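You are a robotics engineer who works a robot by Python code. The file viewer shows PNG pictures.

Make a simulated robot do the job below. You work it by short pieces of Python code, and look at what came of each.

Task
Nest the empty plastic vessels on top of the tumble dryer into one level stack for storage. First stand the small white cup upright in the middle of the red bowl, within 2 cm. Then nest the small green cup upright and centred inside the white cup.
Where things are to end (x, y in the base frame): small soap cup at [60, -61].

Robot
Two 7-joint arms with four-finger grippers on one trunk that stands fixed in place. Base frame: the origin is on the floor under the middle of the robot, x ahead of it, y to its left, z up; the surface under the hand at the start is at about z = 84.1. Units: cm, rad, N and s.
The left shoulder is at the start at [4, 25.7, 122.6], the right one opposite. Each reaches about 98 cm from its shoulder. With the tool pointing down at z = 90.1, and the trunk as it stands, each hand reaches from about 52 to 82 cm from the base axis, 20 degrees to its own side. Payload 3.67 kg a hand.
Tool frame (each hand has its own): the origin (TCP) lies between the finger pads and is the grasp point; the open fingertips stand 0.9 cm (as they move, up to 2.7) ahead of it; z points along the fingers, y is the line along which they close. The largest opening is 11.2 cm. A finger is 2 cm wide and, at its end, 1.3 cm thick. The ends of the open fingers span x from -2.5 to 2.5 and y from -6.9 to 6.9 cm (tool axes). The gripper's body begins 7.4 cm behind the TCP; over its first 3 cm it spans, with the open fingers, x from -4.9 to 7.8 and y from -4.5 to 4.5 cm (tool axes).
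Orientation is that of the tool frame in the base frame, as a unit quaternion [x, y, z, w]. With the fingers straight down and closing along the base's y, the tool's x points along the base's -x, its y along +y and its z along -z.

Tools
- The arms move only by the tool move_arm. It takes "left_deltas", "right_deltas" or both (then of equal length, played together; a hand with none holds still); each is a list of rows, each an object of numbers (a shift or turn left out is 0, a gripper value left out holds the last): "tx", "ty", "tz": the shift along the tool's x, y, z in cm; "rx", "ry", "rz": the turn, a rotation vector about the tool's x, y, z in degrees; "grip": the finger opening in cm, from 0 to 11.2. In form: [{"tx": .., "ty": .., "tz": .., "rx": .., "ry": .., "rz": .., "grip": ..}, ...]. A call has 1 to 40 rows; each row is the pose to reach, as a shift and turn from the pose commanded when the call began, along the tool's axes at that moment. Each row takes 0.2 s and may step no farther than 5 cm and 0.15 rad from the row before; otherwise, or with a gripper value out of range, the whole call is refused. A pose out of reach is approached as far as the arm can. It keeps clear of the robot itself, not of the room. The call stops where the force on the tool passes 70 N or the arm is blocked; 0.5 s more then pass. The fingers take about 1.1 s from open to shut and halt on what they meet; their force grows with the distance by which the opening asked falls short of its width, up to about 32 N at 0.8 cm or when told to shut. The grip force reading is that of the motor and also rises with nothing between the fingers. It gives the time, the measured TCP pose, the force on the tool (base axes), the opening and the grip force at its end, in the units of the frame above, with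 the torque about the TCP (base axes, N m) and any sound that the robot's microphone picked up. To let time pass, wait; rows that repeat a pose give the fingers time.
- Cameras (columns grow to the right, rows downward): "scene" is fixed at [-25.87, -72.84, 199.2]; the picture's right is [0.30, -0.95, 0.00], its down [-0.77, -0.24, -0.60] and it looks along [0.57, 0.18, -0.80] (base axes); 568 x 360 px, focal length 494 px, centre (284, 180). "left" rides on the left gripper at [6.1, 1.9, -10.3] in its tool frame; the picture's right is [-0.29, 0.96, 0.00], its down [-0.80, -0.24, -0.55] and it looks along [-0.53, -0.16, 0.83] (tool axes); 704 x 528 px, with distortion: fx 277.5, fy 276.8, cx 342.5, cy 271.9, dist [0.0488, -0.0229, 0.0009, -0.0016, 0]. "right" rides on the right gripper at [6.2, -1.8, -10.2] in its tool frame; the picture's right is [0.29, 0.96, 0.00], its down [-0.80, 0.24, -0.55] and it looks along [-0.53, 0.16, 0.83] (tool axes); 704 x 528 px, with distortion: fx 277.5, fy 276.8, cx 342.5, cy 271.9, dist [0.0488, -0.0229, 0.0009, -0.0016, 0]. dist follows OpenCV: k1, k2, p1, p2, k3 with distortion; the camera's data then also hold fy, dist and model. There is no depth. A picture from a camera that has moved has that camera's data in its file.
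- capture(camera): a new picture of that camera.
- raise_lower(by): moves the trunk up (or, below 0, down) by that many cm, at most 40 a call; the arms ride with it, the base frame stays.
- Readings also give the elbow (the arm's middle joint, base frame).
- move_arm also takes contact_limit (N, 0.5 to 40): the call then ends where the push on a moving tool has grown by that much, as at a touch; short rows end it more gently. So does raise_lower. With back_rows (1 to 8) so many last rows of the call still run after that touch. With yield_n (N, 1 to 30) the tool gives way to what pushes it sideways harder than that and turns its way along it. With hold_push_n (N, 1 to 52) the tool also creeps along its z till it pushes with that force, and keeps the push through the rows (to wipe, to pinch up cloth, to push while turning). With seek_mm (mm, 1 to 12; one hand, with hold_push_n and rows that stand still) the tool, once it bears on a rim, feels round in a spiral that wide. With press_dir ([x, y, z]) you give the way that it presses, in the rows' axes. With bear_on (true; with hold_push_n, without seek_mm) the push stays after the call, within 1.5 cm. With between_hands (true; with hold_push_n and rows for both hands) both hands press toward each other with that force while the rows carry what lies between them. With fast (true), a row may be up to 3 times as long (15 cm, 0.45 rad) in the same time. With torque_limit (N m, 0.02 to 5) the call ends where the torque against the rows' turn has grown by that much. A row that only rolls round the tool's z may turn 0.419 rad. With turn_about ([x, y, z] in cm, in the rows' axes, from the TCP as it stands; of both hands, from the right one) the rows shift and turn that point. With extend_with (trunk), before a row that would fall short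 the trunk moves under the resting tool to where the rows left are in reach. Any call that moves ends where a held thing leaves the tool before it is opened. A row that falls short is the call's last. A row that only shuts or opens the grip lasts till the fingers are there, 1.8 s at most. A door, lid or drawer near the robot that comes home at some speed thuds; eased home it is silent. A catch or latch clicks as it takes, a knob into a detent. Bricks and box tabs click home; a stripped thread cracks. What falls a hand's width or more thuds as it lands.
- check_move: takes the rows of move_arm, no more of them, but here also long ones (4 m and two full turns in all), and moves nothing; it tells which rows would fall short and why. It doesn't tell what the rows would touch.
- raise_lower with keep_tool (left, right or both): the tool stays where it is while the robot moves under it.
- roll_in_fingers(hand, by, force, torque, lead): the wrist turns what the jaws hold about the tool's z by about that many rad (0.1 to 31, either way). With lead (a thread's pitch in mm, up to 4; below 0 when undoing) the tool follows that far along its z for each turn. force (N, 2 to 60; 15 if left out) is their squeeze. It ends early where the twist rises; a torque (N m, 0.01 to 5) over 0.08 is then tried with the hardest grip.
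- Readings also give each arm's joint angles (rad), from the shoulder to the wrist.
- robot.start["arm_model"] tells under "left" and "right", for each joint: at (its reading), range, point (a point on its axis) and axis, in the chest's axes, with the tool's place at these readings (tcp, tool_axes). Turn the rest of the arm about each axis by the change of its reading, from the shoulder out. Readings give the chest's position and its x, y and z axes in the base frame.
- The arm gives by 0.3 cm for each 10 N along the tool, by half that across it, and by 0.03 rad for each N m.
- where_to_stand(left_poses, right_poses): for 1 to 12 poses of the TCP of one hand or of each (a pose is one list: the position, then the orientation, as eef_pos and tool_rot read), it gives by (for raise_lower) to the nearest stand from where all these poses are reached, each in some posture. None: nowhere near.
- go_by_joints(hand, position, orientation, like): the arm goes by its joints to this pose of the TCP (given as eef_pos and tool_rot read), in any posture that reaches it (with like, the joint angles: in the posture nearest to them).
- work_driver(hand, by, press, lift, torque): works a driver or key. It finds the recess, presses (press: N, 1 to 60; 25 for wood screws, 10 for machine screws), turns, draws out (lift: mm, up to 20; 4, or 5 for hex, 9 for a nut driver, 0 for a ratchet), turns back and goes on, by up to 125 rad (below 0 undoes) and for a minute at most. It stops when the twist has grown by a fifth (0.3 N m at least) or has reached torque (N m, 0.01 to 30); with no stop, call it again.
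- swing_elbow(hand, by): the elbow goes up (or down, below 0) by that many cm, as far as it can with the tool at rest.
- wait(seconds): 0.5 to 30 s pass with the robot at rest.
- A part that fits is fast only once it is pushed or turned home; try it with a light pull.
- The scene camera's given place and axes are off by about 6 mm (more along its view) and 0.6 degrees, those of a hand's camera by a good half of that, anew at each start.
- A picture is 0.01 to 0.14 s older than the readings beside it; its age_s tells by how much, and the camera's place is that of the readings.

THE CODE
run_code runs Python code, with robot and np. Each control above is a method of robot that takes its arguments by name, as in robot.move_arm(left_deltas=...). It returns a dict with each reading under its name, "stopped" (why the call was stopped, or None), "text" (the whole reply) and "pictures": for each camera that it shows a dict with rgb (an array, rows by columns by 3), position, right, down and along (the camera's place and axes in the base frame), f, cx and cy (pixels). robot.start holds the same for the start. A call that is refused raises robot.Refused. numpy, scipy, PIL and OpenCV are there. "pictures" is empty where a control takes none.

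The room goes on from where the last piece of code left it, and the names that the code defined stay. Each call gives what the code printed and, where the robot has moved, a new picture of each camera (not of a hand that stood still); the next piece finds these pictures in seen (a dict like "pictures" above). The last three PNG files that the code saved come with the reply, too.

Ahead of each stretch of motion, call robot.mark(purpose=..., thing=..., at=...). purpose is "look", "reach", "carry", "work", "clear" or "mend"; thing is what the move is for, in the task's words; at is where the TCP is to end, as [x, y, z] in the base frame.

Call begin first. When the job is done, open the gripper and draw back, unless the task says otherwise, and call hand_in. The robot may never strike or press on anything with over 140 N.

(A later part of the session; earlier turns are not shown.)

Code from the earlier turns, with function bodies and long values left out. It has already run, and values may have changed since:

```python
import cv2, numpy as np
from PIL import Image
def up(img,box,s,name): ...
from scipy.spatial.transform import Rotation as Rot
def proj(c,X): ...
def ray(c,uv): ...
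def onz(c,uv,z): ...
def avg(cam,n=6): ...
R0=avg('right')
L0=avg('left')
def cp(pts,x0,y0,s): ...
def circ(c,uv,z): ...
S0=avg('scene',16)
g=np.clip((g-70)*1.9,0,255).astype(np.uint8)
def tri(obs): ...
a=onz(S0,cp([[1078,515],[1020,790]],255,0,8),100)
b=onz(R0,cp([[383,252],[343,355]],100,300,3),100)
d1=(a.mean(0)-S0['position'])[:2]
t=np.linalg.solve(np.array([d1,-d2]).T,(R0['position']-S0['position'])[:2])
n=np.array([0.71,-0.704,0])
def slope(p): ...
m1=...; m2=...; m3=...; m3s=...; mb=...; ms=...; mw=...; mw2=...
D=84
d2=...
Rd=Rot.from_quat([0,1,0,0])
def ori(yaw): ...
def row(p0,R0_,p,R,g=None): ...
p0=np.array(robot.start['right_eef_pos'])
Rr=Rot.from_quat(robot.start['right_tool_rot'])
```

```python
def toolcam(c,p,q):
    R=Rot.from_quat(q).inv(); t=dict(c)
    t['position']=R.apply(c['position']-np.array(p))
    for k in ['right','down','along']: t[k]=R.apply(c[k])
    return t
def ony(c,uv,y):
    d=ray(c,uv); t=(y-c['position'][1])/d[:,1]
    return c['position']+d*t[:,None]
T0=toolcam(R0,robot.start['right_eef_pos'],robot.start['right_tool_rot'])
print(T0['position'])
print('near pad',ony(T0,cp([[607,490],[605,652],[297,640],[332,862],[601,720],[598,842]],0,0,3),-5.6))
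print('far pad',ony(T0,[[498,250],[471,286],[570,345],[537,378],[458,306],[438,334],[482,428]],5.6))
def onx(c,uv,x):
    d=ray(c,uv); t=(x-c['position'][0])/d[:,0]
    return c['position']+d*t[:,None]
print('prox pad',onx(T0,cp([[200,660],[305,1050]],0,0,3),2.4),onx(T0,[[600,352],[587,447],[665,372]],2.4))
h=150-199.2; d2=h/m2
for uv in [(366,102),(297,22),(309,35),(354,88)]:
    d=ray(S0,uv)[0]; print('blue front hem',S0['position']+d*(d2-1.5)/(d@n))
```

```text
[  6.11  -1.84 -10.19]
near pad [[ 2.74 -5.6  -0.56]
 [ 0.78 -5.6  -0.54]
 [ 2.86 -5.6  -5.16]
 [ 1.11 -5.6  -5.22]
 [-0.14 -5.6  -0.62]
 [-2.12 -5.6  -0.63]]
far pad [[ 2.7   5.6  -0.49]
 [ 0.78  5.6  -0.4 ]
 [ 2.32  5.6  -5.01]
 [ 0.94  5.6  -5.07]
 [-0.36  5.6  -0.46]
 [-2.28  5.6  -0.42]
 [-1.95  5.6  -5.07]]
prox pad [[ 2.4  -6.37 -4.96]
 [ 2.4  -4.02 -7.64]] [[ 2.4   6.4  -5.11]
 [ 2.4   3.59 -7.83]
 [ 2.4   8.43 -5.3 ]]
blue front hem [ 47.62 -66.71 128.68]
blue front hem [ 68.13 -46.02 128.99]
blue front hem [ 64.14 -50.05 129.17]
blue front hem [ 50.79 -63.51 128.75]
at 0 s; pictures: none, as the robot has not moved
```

```python
print(onx(T0,cp([[607,490],[597,482],[580,483],[540,462],[465,457],[445,480],[297,640],[245,622],[195,572]],0,0,3),2.5))
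# scene view of fingertips
p0=np.array(robot.start['right_eef_pos'])
img=cv2.resize(S0['rgb'][115:195,262:362],None,fx=12,fy=12,interpolation=cv2.INTER_CUBIC)
for sx in (-2.5,2.5):
    for sy in (-6.9,-5.6,5.6,6.9):
        for sz,col in ((0.9,(255,255,0)),(-0.3,(0,0,255))):
            u=(proj(S0,p0+Rr.apply([sx,sy,sz]))[0]-[262,115])*12
            cv2.circle(img,tuple(int(a) for a in u),4,col,-1)
Image.fromarray(img).save('a.png')
from scipy.interpolate import CubicSpline, PchipInterpolator
def path(W,step=3.2,nmin=4,n=None):
    # W rows: x,y,z,yaw,tilt,grip ; smooth eased path
    W=np.array(W,float)
    seg=np.maximum(np.linalg.norm(np.diff(W[:,:3],axis=0),axis=1),0.5*np.abs(np.diff(W[:,3:5],axis=0)).max(1))+1e-3
    s=np.r_[0,np.cumsum(seg)]; f=PchipInterpolator(s,W)
    N=n or max(nmin,int(np.ceil(s[-1]/step*1.3)))
    u=(np.arange(N)+.5)/N; v=np.minimum(1,np.minimum(u,1-u)/0.25+0.1); c=np.cumsum(v)/v.sum()
    return f(c*s[-1])
def ori2(yaw,tilt): # tilt>0: wrist leans away from the wall
    return Rot.from_rotvec(np.radians(tilt)*np.array([-0.704,-0.71,0]))*ori(yaw)
print(ori2(0,20).apply([0,0,-22]))
cur=np.array([*p0,0,0,11.2])
def rows_for(Q,c=None):
    c=cur if c is None else c
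    return [row(c[:3],ori2(c[3],c[4]),q[:3],ori2(q[3],q[4]),np.clip(q[5],0,11.2)) for q in Q]
for yaw in [0,15,30,45,-15]:
    W=[[44.2,-83.8,96,yaw,0,10],[44.2,-83.8,87.5,yaw,0,10],[44.2,-83.8,100,yaw,0,10],[60.3,-60.9,100,yaw,0,10],[60.3,-60.9,88,yaw,0,10],[60.3,-60.9,99,yaw,0,10],[27.1,-66.3,99,yaw,0,10],[27.1,-66.3,90,yaw,0,10]]
    print(yaw,robot.check_move(right_deltas=rows_for(np.array(W)))['text'])
```

```text
[[ 2.5  -5.87  0.14]
 [ 2.5  -6.05  0.31]
 [ 2.5  -6.15  0.11]
 [ 2.5  -6.72  0.41]
 [ 2.5  -7.24 -0.15]
 [ 2.5  -7.01 -0.97]
 [ 2.5  -6.02 -4.6 ]
 [ 2.5  -6.38 -4.54]
 [ 2.5  -7.04 -4.04]]
[-5.34  5.3  20.67]
0 every row is in reach
15 every row is in reach
30 every row is in reach
45 every row is in reach
-15 every row is in reach
at 0 s; pictures: scene, a.png
```

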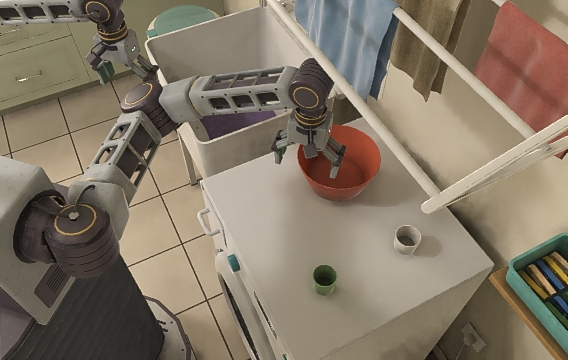

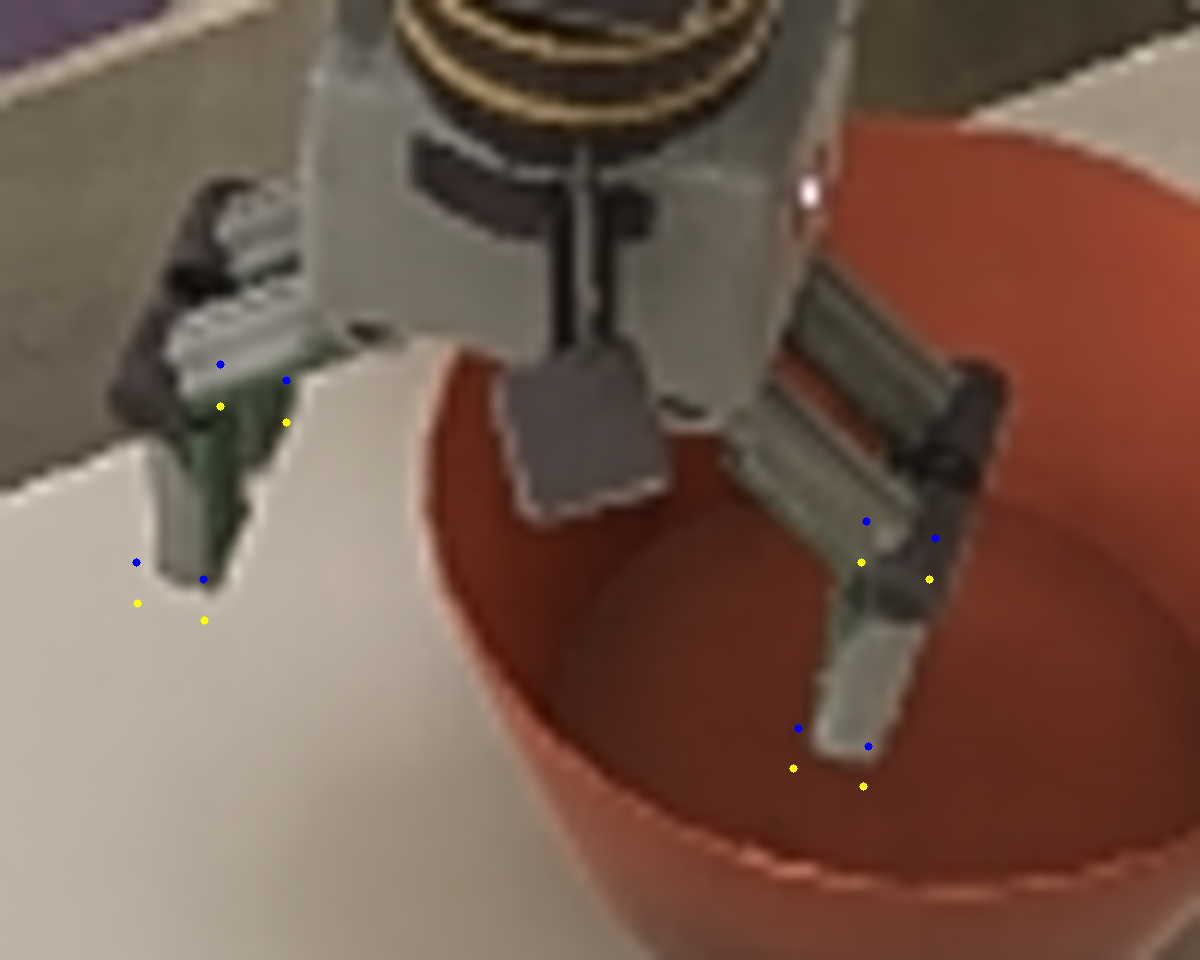

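```python
def go(W,step=3.2,n=None,nmin=4,**kw):
    global cur,last
    Q=path([cur]+[list(w) for w in W],step=step,n=n,nmin=nmin)
    last=robot.move_arm(right_deltas=rows_for(Q),**kw)
    cur=Q[-1].copy()
    if last['stopped']: cur[:3]=last['right_eef_pos']
    print('\n'.join(l for l in last['text'].split('\n') if not l.startswith('left_')))
    return last
robot.mark(purpose='reach',thing='small white cup',at=[44.2,-83.8,95])
go([[39.8,-68,102.5,0,0,10.4],[42.8,-80,97.3,0,0,9.5],[44.2,-83.8,95,0,0,9.5]],step=3.6)
```

```text
clock: 3.8
right_eef_pos: [44.12, -83.61, 95.26]
right_tool_rot: [-0.001, 1.0, 0.0, 0.0]
right_wrist_force: [0.6, 0.1, -0.5]
right_torque: [0.01, 0.01, 0.0]
right_opening: 9.67
right_grip_force: 0.1
right_joint angles: [1.438, 0.476, 1.552, 0.922, 1.716, 1.562, 1.744]
right_elbow: [33.32, -44.4, 118.82]
right joints allow a turn about the tool's z of: [1.222, -4.887]
trunk travel left (down, up): [-34.7, 16.6]
chest position: [0.5, -0.33, 122.42]
chest axes: [[1.0, 0.0, -0.0048], [0.0, 1.0, 0.0026], [0.0048, -0.0026, 1.0]]
at 4 s; pictures: scene, right
```

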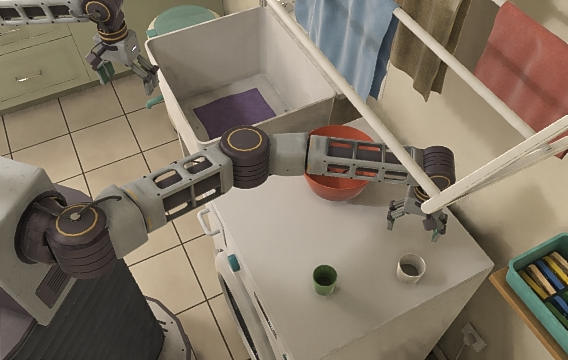

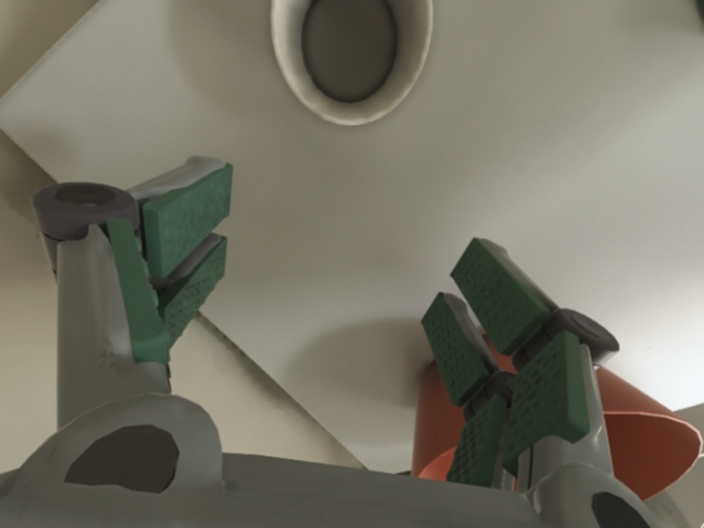

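```python
S1=avg('scene',8);R1=avg('right',6)
st=robot.capture(camera='right'); print(st['text'], R1['position'])
up(S1['rgb'],(388,246,433,291),20,'a.png')
up(R1['rgb'],(255,0,455,140),6,'b.png')
def draw(c,circs,box,s,name):
    x0,y0,x1,y1=box
    im=cv2.resize(c['rgb'][y0:y1,x0:x1],None,fx=s,fy=s,interpolation=cv2.INTER_CUBIC)
    a=np.linspace(0,2*np.pi,48,endpoint=False)
    for (x,y,z,r) in circs:
        U=(proj(c,np.c_[x+r*np.cos(a),y+r*np.sin(a),z+0*a])-[x0,y0])*s
        for u in U:
            if np.all(np.abs(u)<5000): cv2.circle(im,(int(u[0]),int(u[1])),2,(0,80,255),-1)
    Image.fromarray(im).save(name)
draw(S1,[(44.1,-83.6,90,3.13),(27.1,-66.28,90,2.93),(60.26,-61.11,95,11.31)],(280,110,460,310),5,'c.png')
```

```text
taken [ 38.08 -85.55 105.55]
at 4 s; pictures: a.png, b.png, c.png
```

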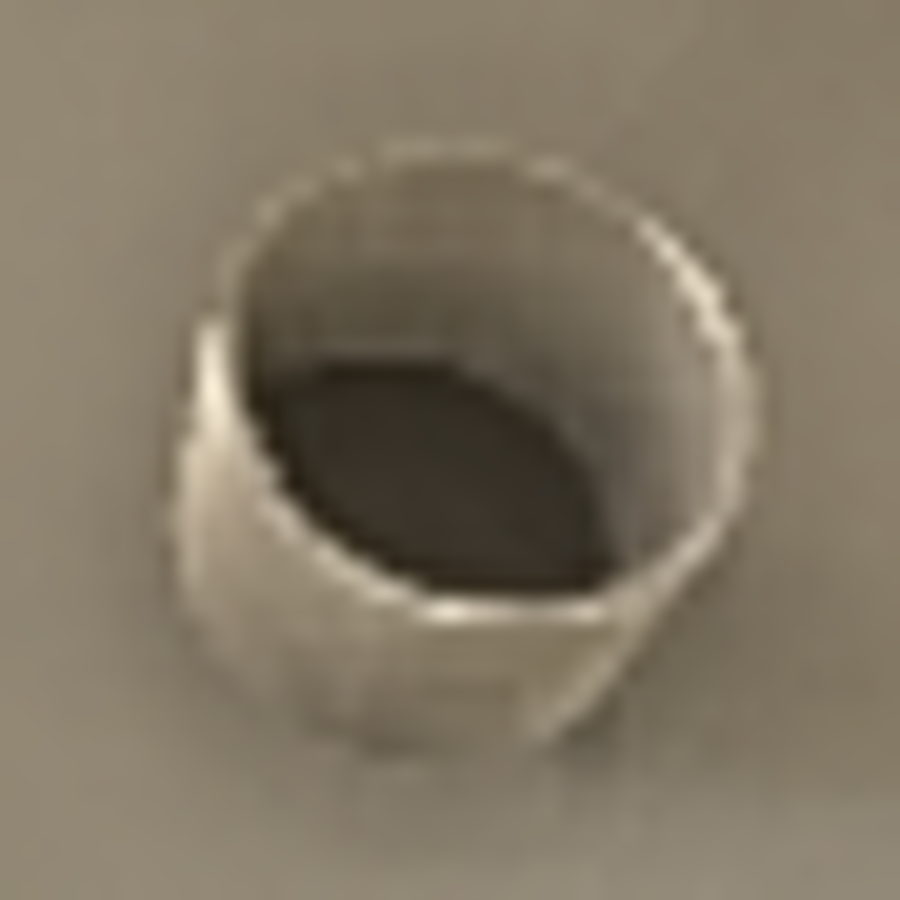

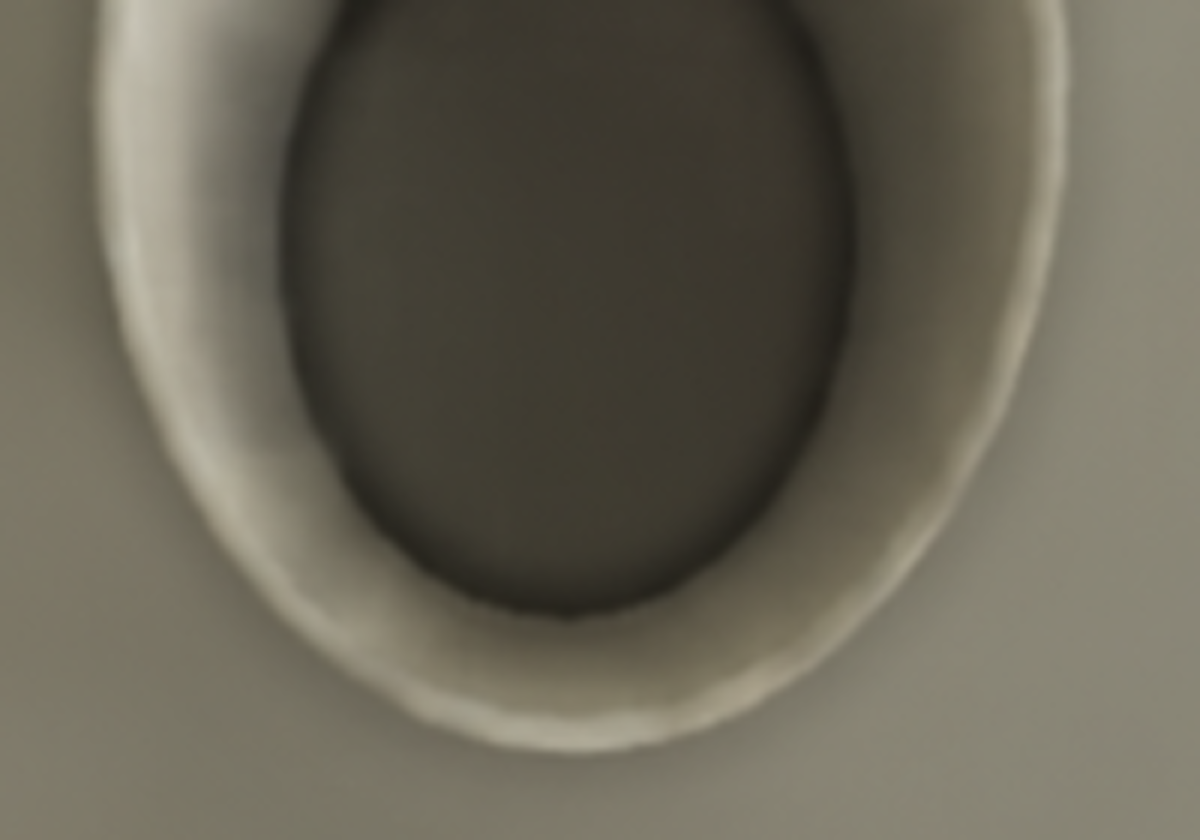

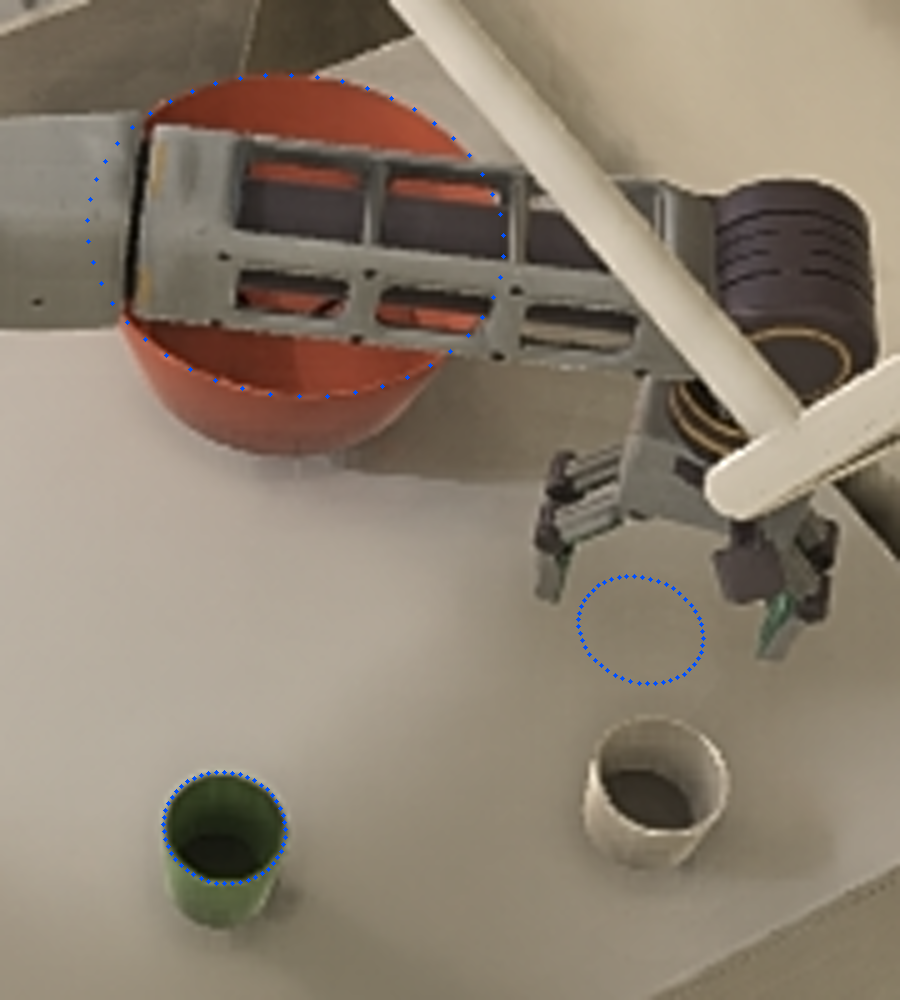

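```python
wS1=cp([[450,148],[550,168],[650,230],[715,310],[745,410],[715,530],[620,605],[520,612],[440,608],[350,570],[275,505],[232,400],[232,280],[280,200]],388,246,20)
wR1o=cp([[97,50],[100,220],[145,410],[230,570],[350,685],[470,740],[580,755],[700,733],[820,665],[930,545],[1010,400],[1060,220],[1068,70]],255,0,6)
wR1i=cp([[130,240],[180,420],[300,595],[440,693],[580,718],[690,698],[790,650],[900,540],[985,390],[1025,230],[1038,80]],255,0,6)
wR1b=cp([[330,20],[287,150],[280,290],[325,450],[420,570],[565,620],[700,580],[800,460],[852,300],[850,150],[808,20]],255,0,6)
for z in [89.5,90,90.5]:
    print(z,circ(S1,wS1,z)[0],circ(R1,wR1o,z),circ(R1,wR1i,z)[0])
print(circ(R1,wR1b,84.4))
T1=toolcam(R1,last['right_eef_pos'],last['right_tool_rot'])
print(onx(T1,[[232,166],[158,208],[473,237]],2.5),onx(T1,[[225,276],[421,320]],-2.5))
```

```text
89.5 [ 36.52 -85.87   3.19] (array([ 36.22, -85.64,   3.5 ]), np.float64(0.01394492079019286)) [ 36.17 -85.66   3.29]
90 [ 36.24 -85.81   3.17] (array([ 36.28, -85.64,   3.39]), np.float64(0.013510499581774854)) [ 36.23 -85.66   3.19]
90.5 [ 35.95 -85.76   3.16] (array([ 36.34, -85.64,   3.28]), np.float64(0.01307607837335841)) [ 36.29 -85.65   3.09]
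(array([ 36.14, -85.63,   2.82]), np.float64(0.016452301113450994))
[[ 2.5  -5.11  0.59]
 [ 2.5  -5.36 -3.93]
 [ 2.5   5.    0.51]] [[-2.5  -5.    0.39]
 [-2.5   4.94  0.44]]
at 4 s; pictures: none, as the robot has not moved
```

```python
robot.mark(purpose='reach',thing='small white cup',at=[36.25,-85.65,87.9])
go([[39.2,-85.6,93.6,0,0,9.5],[36.7,-85.8,91,0,0,9.5],[36.3,-85.8,87.75,0,0,9.5]],step=2.6)
```

```text
clock: 5.7
right_eef_pos: [36.28, -85.61, 87.93]
right_tool_rot: [-0.001, 1.0, 0.0, -0.001]
right_wrist_force: [-0.1, -0.6, 0.0]
right_torque: [0.03, -0.03, 0.01]
right_opening: 9.67
right_grip_force: 0.1
right_joint angles: [1.302, 0.515, 1.663, 1.019, 1.792, 1.484, 1.587]
right_elbow: [31.75, -45.66, 115.15]
right joints allow a turn about the tool's z of: [1.396, -4.712]
trunk travel left (down, up): [-34.7, 16.6]
chest position: [0.58, -0.39, 122.51]
chest axes: [[1.0, 0.0, -0.0046], [0.0001, 1.0, 0.0027], [0.0046, -0.0027, 1.0]]
at 6 s; pictures: scene, right
```

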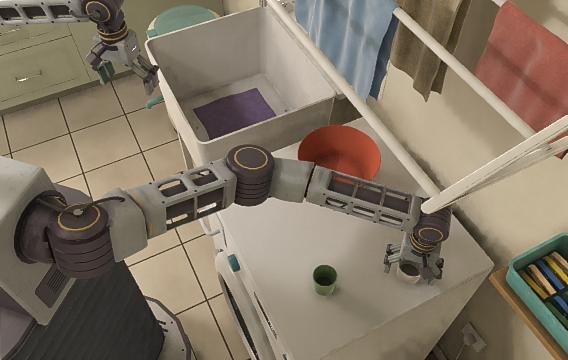

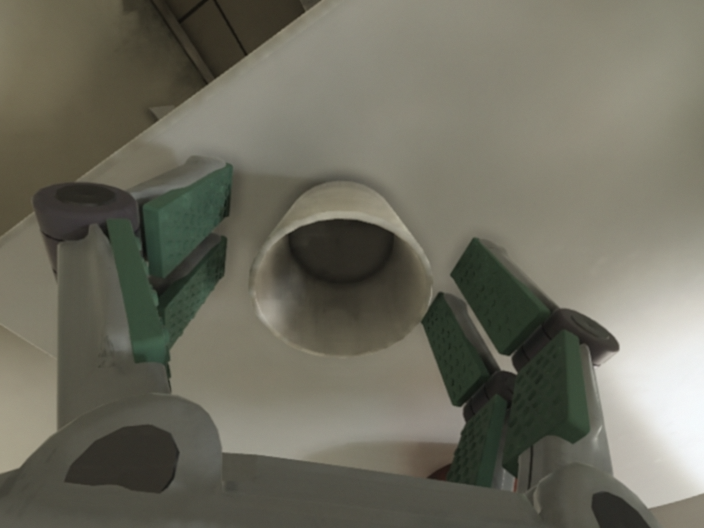

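```python
R2=avg('right',6); st2=last
draw(R2,[(36.28,-85.64,90,3.39),(36.28,-85.64,84.1,2.95)],(230,165,450,370),5,'a.png')
```

```text
at 6 s; pictures: a.png
```

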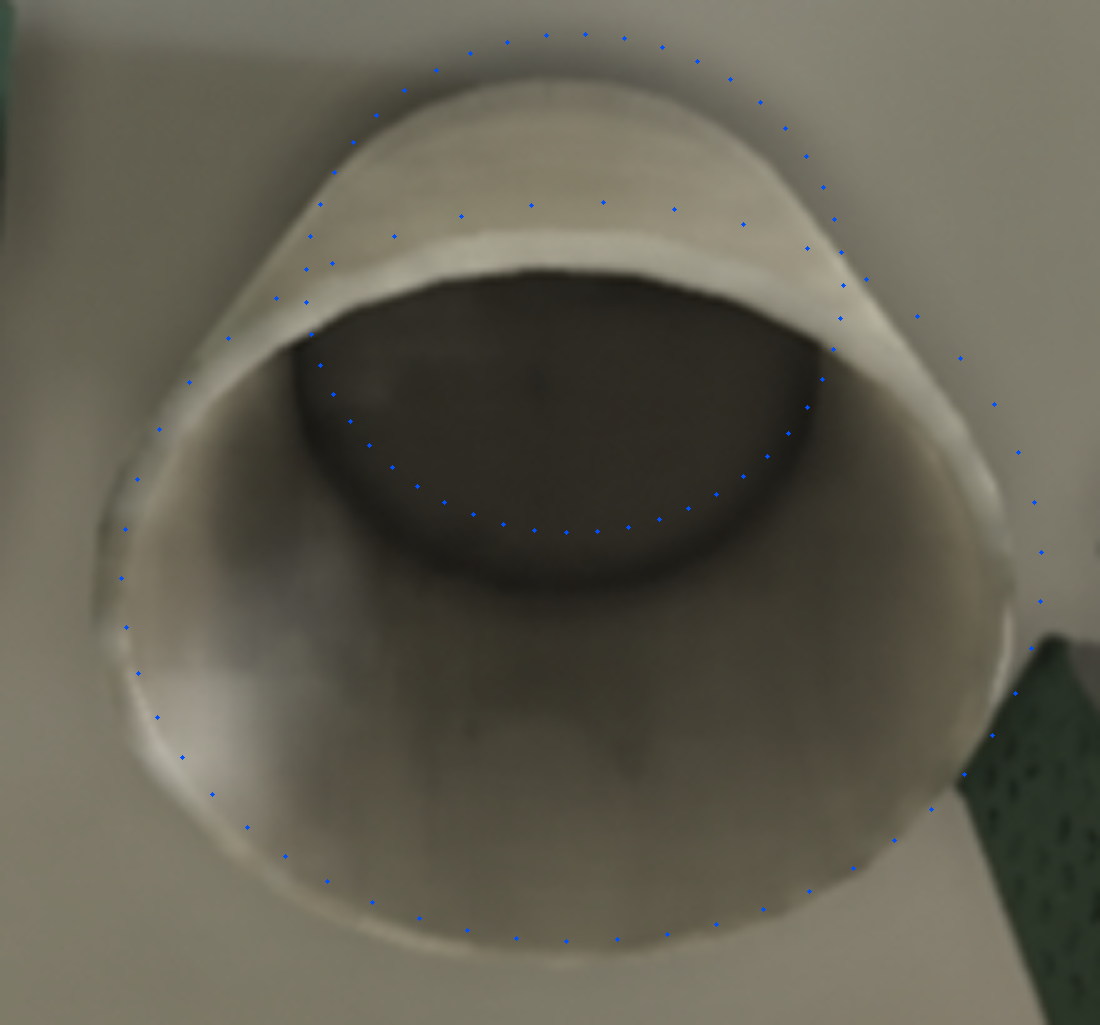

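```python
wR2o=cp([[560,228],[700,245],[820,292],[920,365],[990,480],[1015,600],[995,720],[930,820],[830,890],[700,942],[560,963],[420,950],[290,895],[190,815],[125,725],[95,600],[115,480],[200,360],[320,280],[440,240]],230,165,5)
wR2b=cp([[340,165],[410,112],[480,86],[560,78],[640,88],[710,118],[770,165]],230,165,5)
wR2f=cp([[292,370],[315,465],[380,540],[470,585],[560,597],[660,577],[750,520],[805,440],[820,370]],230,165,5)
for z in [89.8,90,90.2,90.4]: print(z,circ(R2,wR2o,z))
for z in [84.1,84.4,84.7,85]: print(z,circ(R2,wR2b,z)[0],circ(R2,wR2f,z)[0])
def grip(g,n=1):
    global cur,last
    last=robot.move_arm(right_deltas=[{'grip':float(g)}]*n); cur[5]=g
    print({k:last[k] for k in ['clock','stopped','right_eef_pos','right_wrist_force','right_opening','right_grip_force']})
grip(6.05)
```

```text
89.8 (array([ 36.7 , -85.7 ,   3.53]), np.float64(0.023787777599929713))
90 (array([ 36.55, -85.75,   3.45]), np.float64(0.023226745109366127))
90.2 (array([ 36.39, -85.79,   3.37]), np.float64(0.022665712618802354))
90.4 (array([ 36.24, -85.84,   3.28]), np.float64(0.022104680128236777))
84.1 [ 37.   -85.64   3.22] [ 37.23 -85.59   3.01]
84.4 [ 36.85 -85.68   3.16] [ 37.08 -85.63   2.95]
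84.7 [ 36.71 -85.73   3.09] [ 36.93 -85.67   2.88]
85 [ 36.57 -85.77   3.02] [ 36.78 -85.72   2.82]
{'clock': 6.4, 'stopped': None, 'right_eef_pos': [36.12, -85.62, 87.92], 'right_wrist_force': [-0.2, 0.1, -0.5], 'right_opening': 6.14, 'right_grip_force': 1.5}
at 6 s; pictures: scene, right
```

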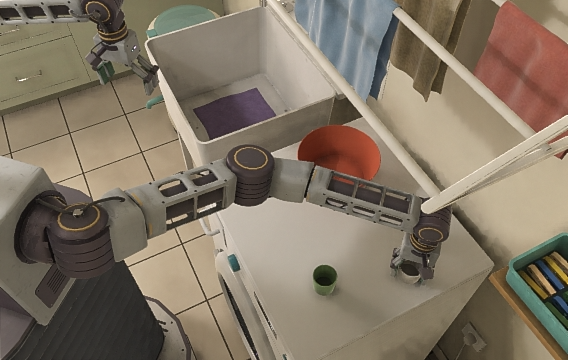

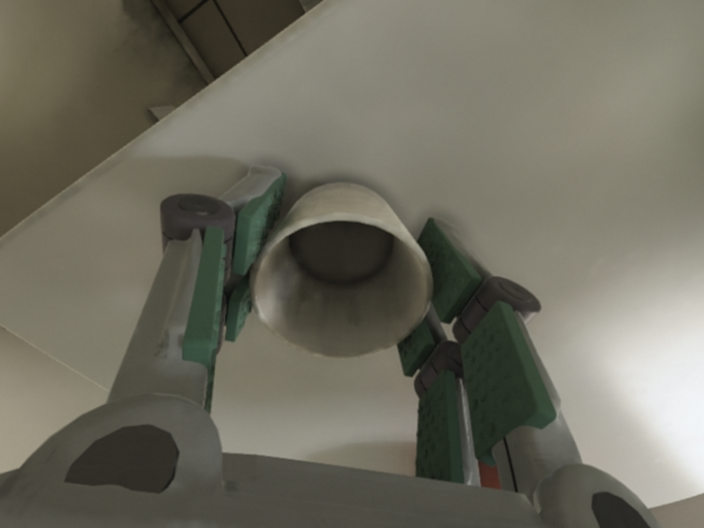

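```python
grip(5.55)
R3=avg('right',6); S3=avg('scene',6); st3=last
up(R3['rgb'],(150,150,550,400),3,'a.png')
draw(S3,[(27.1,-66.28,90,2.93),(60.26,-61.11,95,11.31)],(280,110,460,310),5,'c.png')
```

```text
{'clock': 7.0, 'stopped': None, 'right_eef_pos': [36.22, -85.65, 88.07], 'right_wrist_force': [0.0, -0.5, 1.6], 'right_opening': 6.14, 'right_grip_force': 19.8}
at 7 s; pictures: scene, a.png, c.png
```

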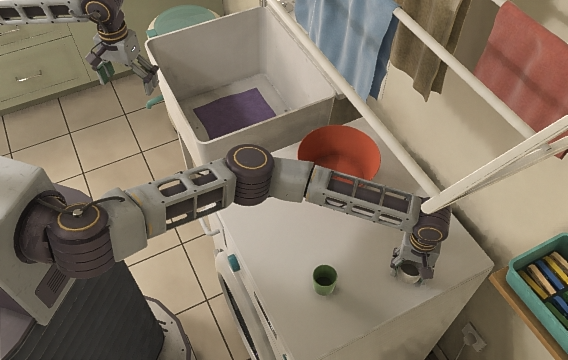

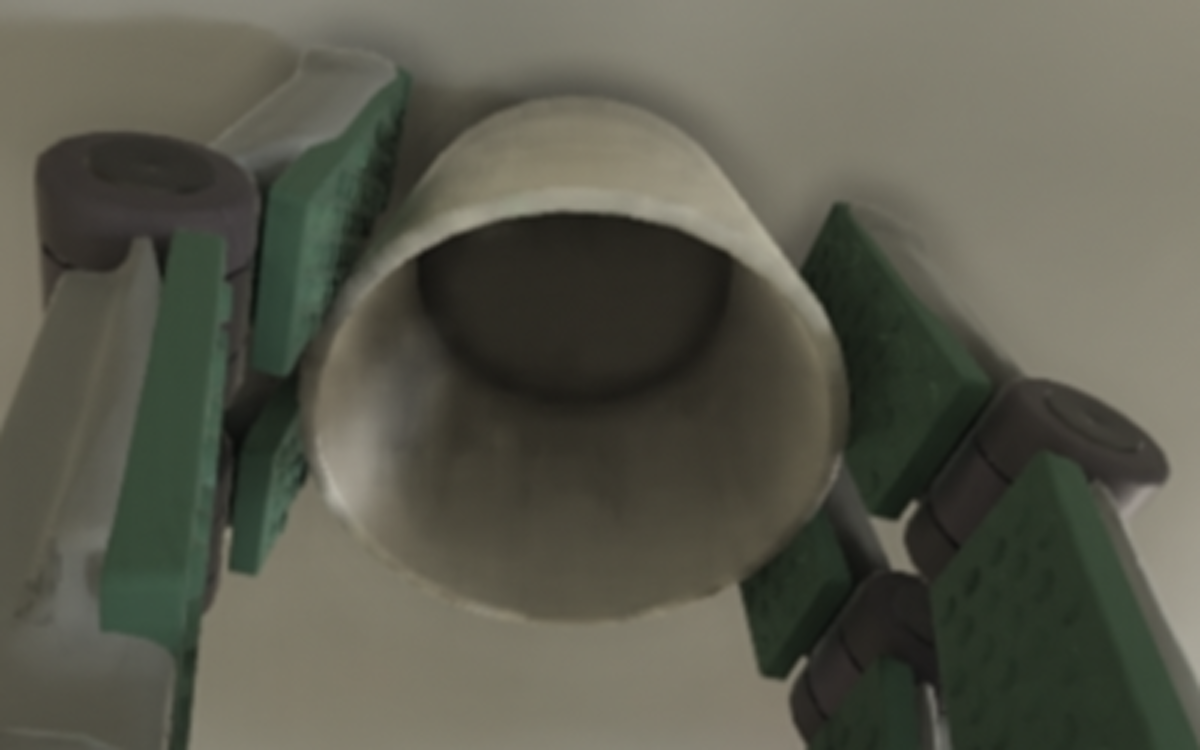

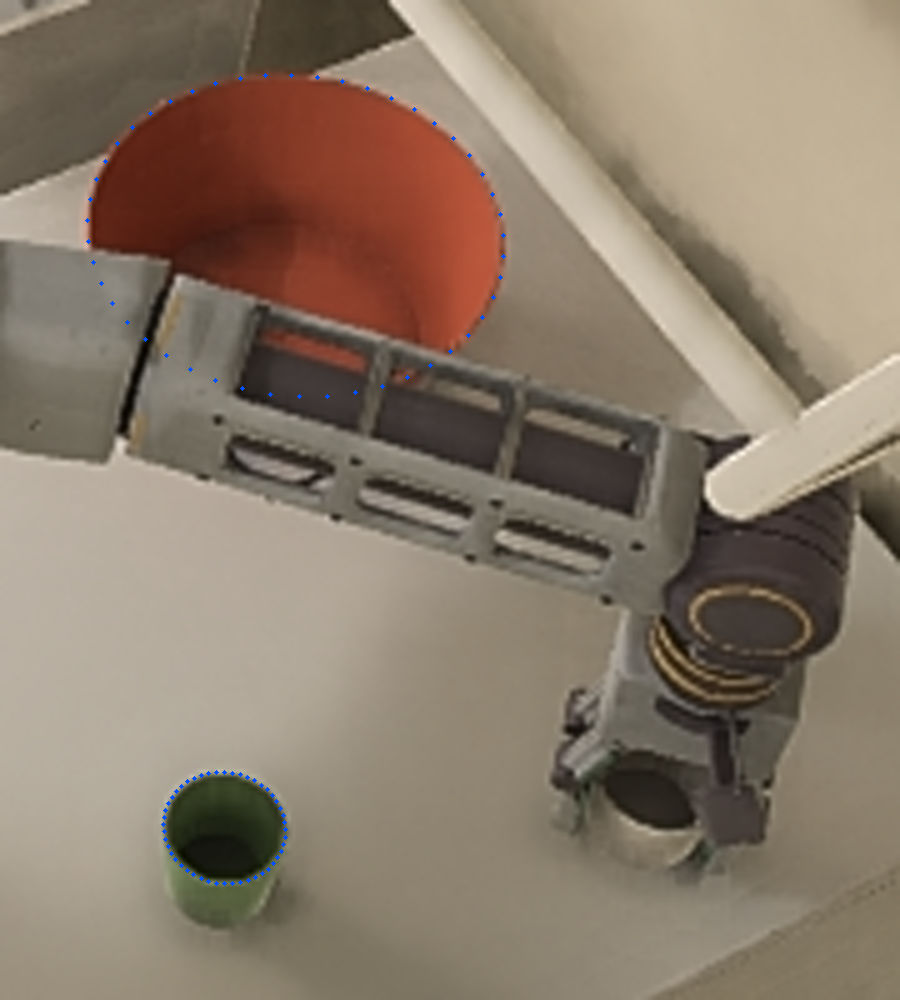

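```python
robot.mark(purpose='carry',thing='small white cup',at=[60.3,-60.9,88.4])
go([[36.8,-85,93,0,0,5.55],[41.5,-77,99.8,0,0,5.55],[48,-69.5,100.8,0,0,5.55],[54.5,-64.3,100.7,0,0,5.55],[59.6,-61.3,100,0,0,5.55]],step=3.4)
R4=avg('right',6); S4=avg('scene',6); st4=last
draw(R4,[(60.3,-60.9,95.3,11.35),(60.3,-60.9,84.4,8.3)],(0,0,704,528),2,'a.png')
draw(S4,[(27.1,-66.28,90,2.93),(60.26,-61.11,95,11.31)],(250,30,430,230),5,'c.png')
```

```text
clock: 10.7
right_eef_pos: [59.44, -61.1, 100.19]
right_tool_rot: [-0.001, 1.0, 0.001, -0.002]
right_wrist_force: [0.1, 0.5, -1.3]
right_torque: [0.01, 0.0, 0.0]
right_opening: 6.14
right_grip_force: 20.1
right_joint angles: [1.494, -0.079, 1.461, 1.225, 1.681, 1.641, 2.0]
right_elbow: [39.29, -26.33, 120.53]
right joints allow a turn about the tool's z of: [0.873, -5.061]
trunk travel left (down, up): [-34.7, 16.6]
chest position: [0.67, -0.22, 122.49]
chest axes: [[1.0, 0.0, -0.0055], [0.0, 1.0, 0.0017], [0.0055, -0.0017, 1.0]]
at 11 s; pictures: scene, right, a.png, c.png
```

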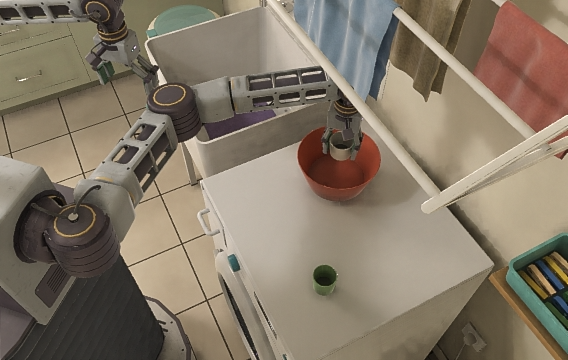

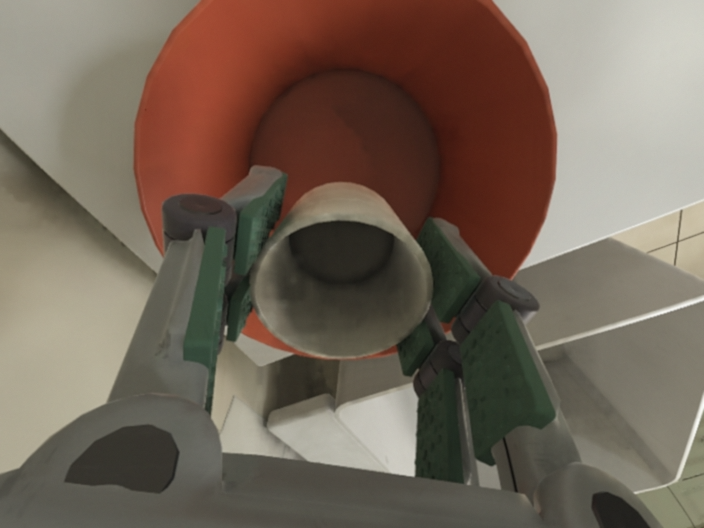

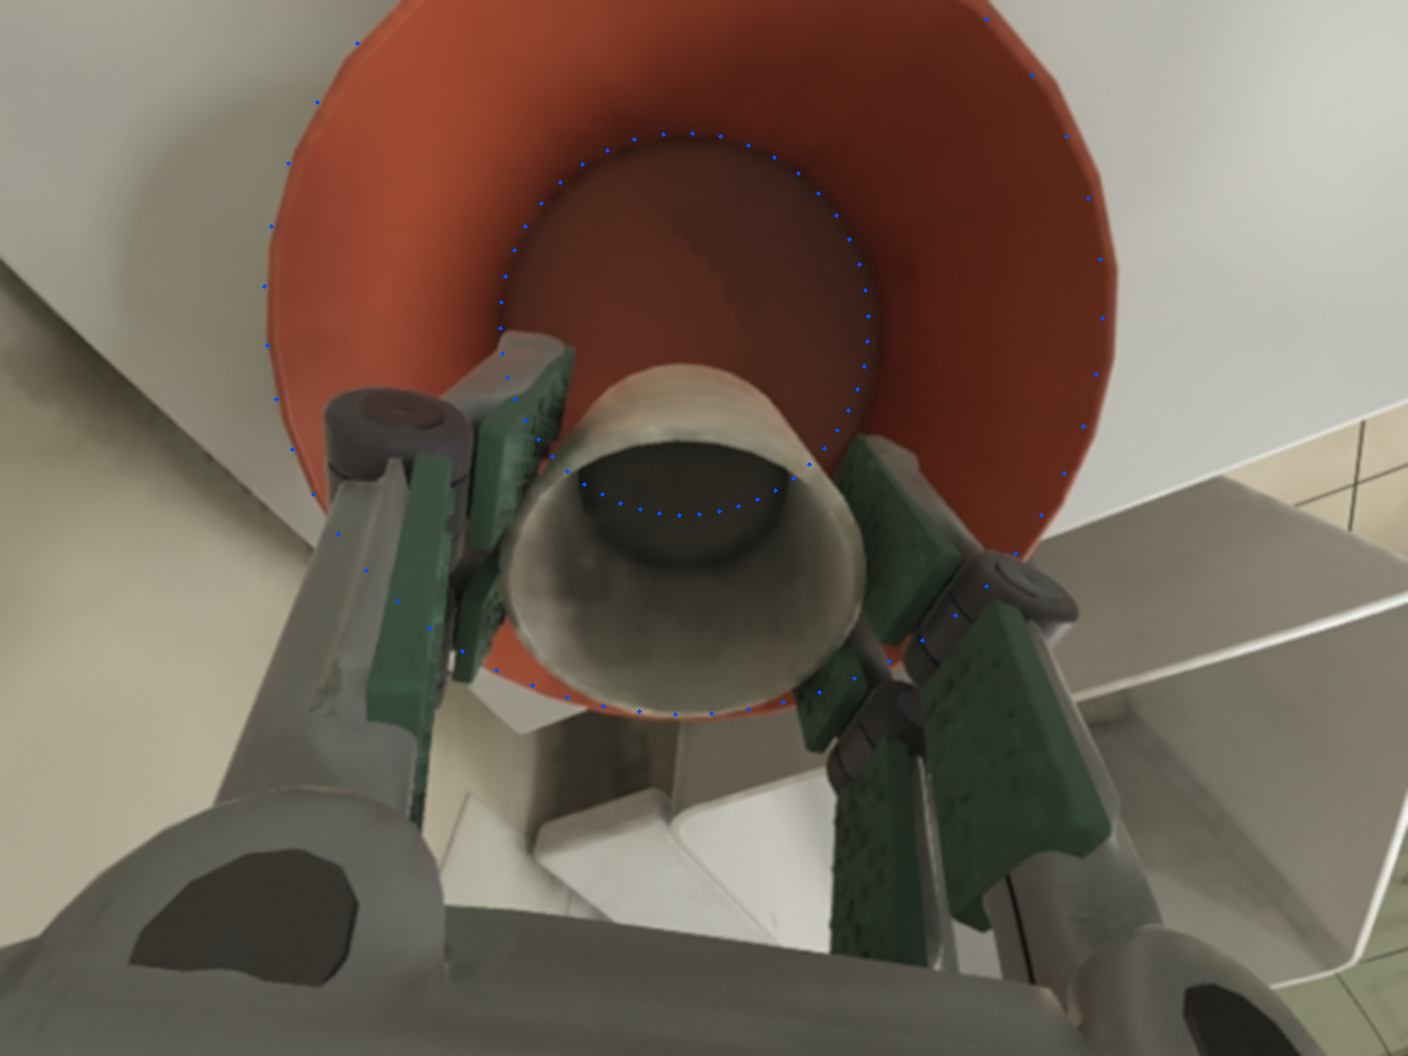

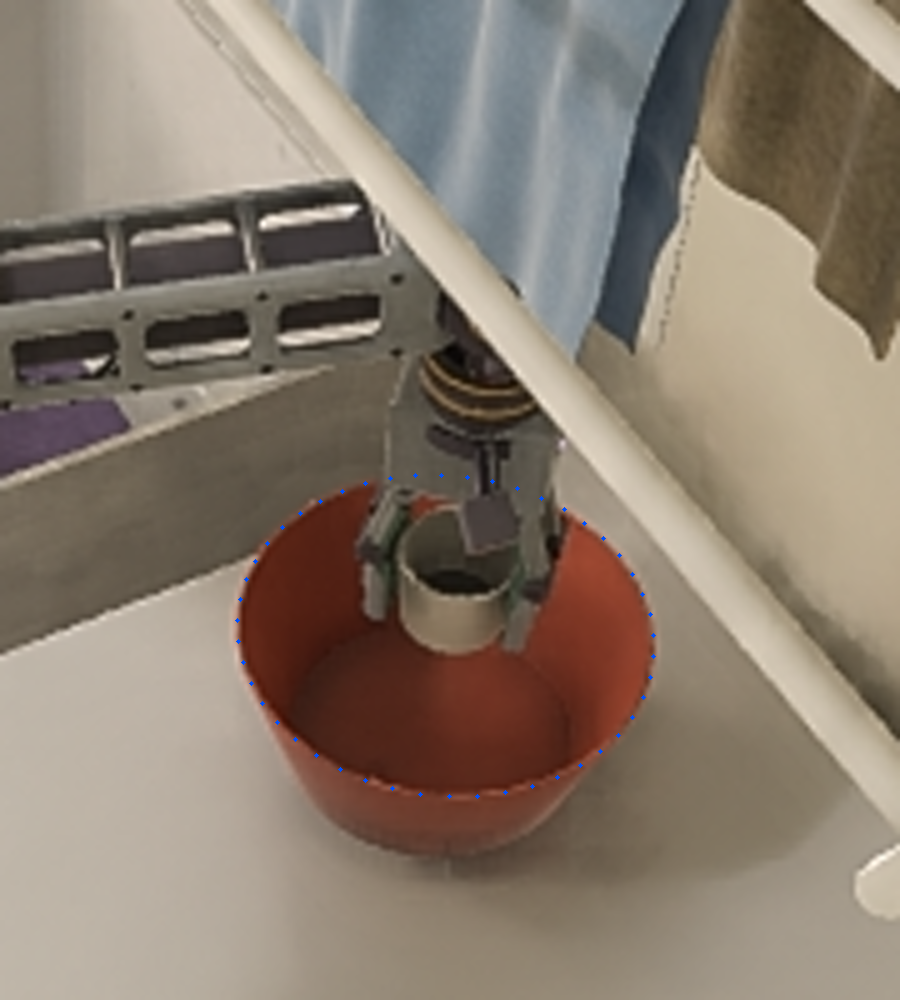

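```python
go([[60.35,-61.0,95.5,0,0,5.55],[60.4,-61.0,89.4,0,0,5.55]],step=3.0)
go([[60.4,-61.0,87.6,0,0,5.55]],n=8,contact_limit=3.0)
R5=avg('right',6); S5=avg('scene',6); st5=last
draw(R5,[(60.3,-60.9,95.3,11.35),(60.3,-60.9,84.4,8.3)],(0,0,704,528),2,'a.png')
```

```text
clock: 13.0
right_eef_pos: [60.29, -60.88, 89.61]
right_tool_rot: [-0.001, 1.0, 0.001, -0.003]
right_wrist_force: [-0.1, -0.2, -1.0]
right_torque: [0.01, -0.03, -0.01]
right_opening: 6.14
right_grip_force: 20.3
right_joint angles: [1.372, -0.058, 1.552, 1.145, 1.756, 1.496, 2.047]
right_elbow: [38.54, -27.12, 115.84]
right joints allow a turn about the tool's z of: [0.873, -5.236]
trunk travel left (down, up): [-34.7, 16.6]
chest position: [0.68, -0.23, 122.49]
chest axes: [[1.0, 0.0, -0.0055], [0.0, 1.0, 0.0018], [0.0055, -0.0018, 1.0]]
clock: 15.0
right_eef_pos: [60.3, -60.83, 88.42]
right_tool_rot: [-0.001, 1.0, 0.001, -0.002]
right_wrist_force: [-0.5, -0.4, 0.3]
right_torque: [0.04, 0.02, 0.0]
right_opening: 6.14
right_grip_force: 19.5
right_joint angles: [1.36, -0.054, 1.562, 1.134, 1.765, 1.478, 2.051]
right_elbow: [38.68, -26.96, 115.41]
right joints allow a turn about the tool's z of: [0.873, -5.411]
trunk travel left (down, up): [-34.7, 16.6]
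chest position: [0.66, -0.21, 122.49]
chest axes: [[1.0, 0.0, -0.0054], [0.0, 1.0, 0.0016], [0.0054, -0.0016, 1.0]]
stopped in row 7 (right hand): the force on the tool changed by as much as was asked; the commanded pose now lies on the row's line, as far along as the tool got
at 15 s; pictures: scene, right, a.png
```

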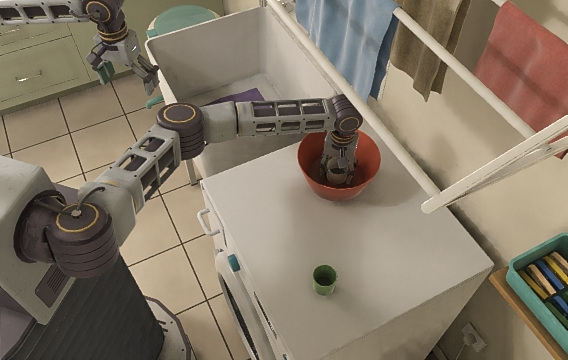

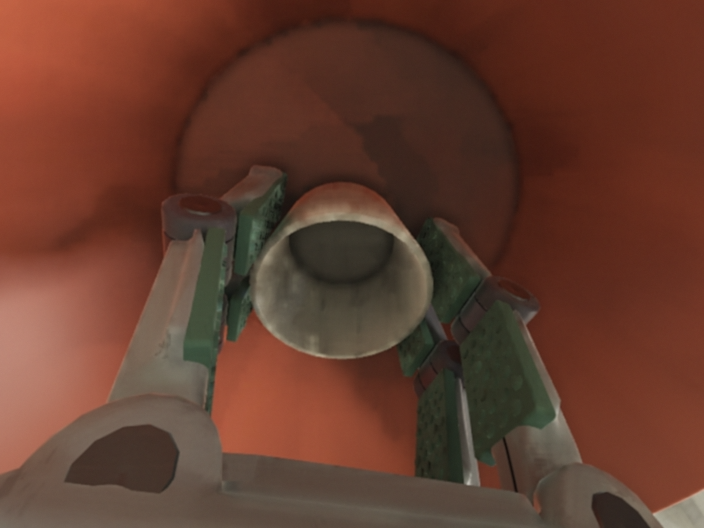

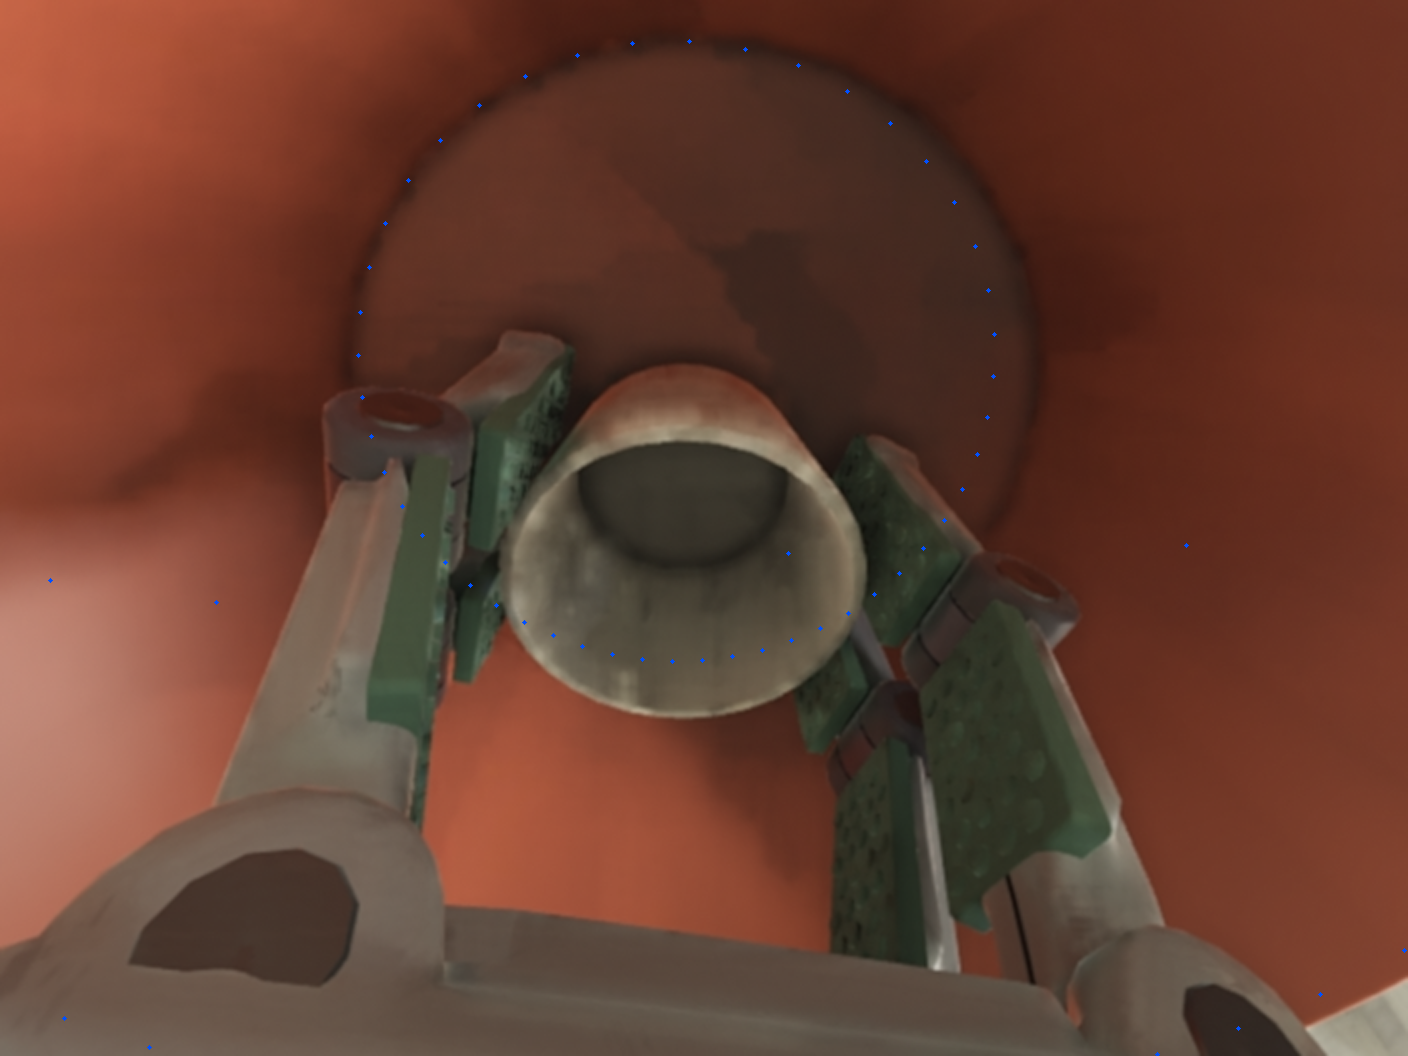

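```python
cur[:3]=[60.4,-61.0,88.35]
robot.mark(purpose='clear',thing='small white cup',at=[60.3,-60.9,95])
grip(8.6)
R6=avg('right',6); st6=last
up(R6['rgb'],(100,130,620,400),2.5,'a.png')
assert last['right_opening']>8 and not last['stopped']
robot.mark(purpose='reach',thing='small green cup',at=[27.1,-66.2,95])
go([[60.3,-61.0,94,0,0,8.6],[58.2,-61.3,98.8,0,0,8.6],[53.5,-62.0,99.9,0,0,8.6],[44,-63.6,99.8,0,0,8.6],[32,-65.6,97.6,0,0,8.6],[27.3,-66.3,94.6,0,0,8.6]],step=3.5)
R7=avg('right',6); S7=avg('scene',8); st7=last
draw(R7,[(27.1,-66.28,90,2.93)],(200,60,500,300),4,'b.png')
draw(S7,[(27.1,-66.28,90,2.93),(60.26,-61.11,95,11.31),(60.3,-60.83,90.5,3.17)],(280,110,460,310),5,'c.png')
```

```text
{'clock': 15.8, 'stopped': None, 'right_eef_pos': [60.22, -60.79, 88.23], 'right_wrist_force': [-0.5, -0.2, -0.6], 'right_opening': 8.54, 'right_grip_force': 0.1}
clock: 19.6
right_eef_pos: [27.07, -66.12, 94.6]
right_tool_rot: [-0.001, 1.0, 0.001, -0.001]
right_wrist_force: [-0.2, -0.6, -0.1]
right_torque: [0.01, 0.01, -0.02]
right_opening: 8.54
right_grip_force: 0.0
right_joint angles: [1.382, -0.033, 1.599, 1.986, 1.761, 1.616, 1.189]
right_elbow: [38.73, -27.72, 115.8]
right joints allow a turn about the tool's z of: [1.745, -4.363]
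trunk travel left (down, up): [-34.7, 16.6]
chest position: [0.65, -0.3, 122.61]
chest axes: [[1.0, 0.0, -0.0045], [0.0, 1.0, 0.0019], [0.0045, -0.0019, 1.0]]
at 20 s; pictures: scene, right, a.png, b.png, c.png
```

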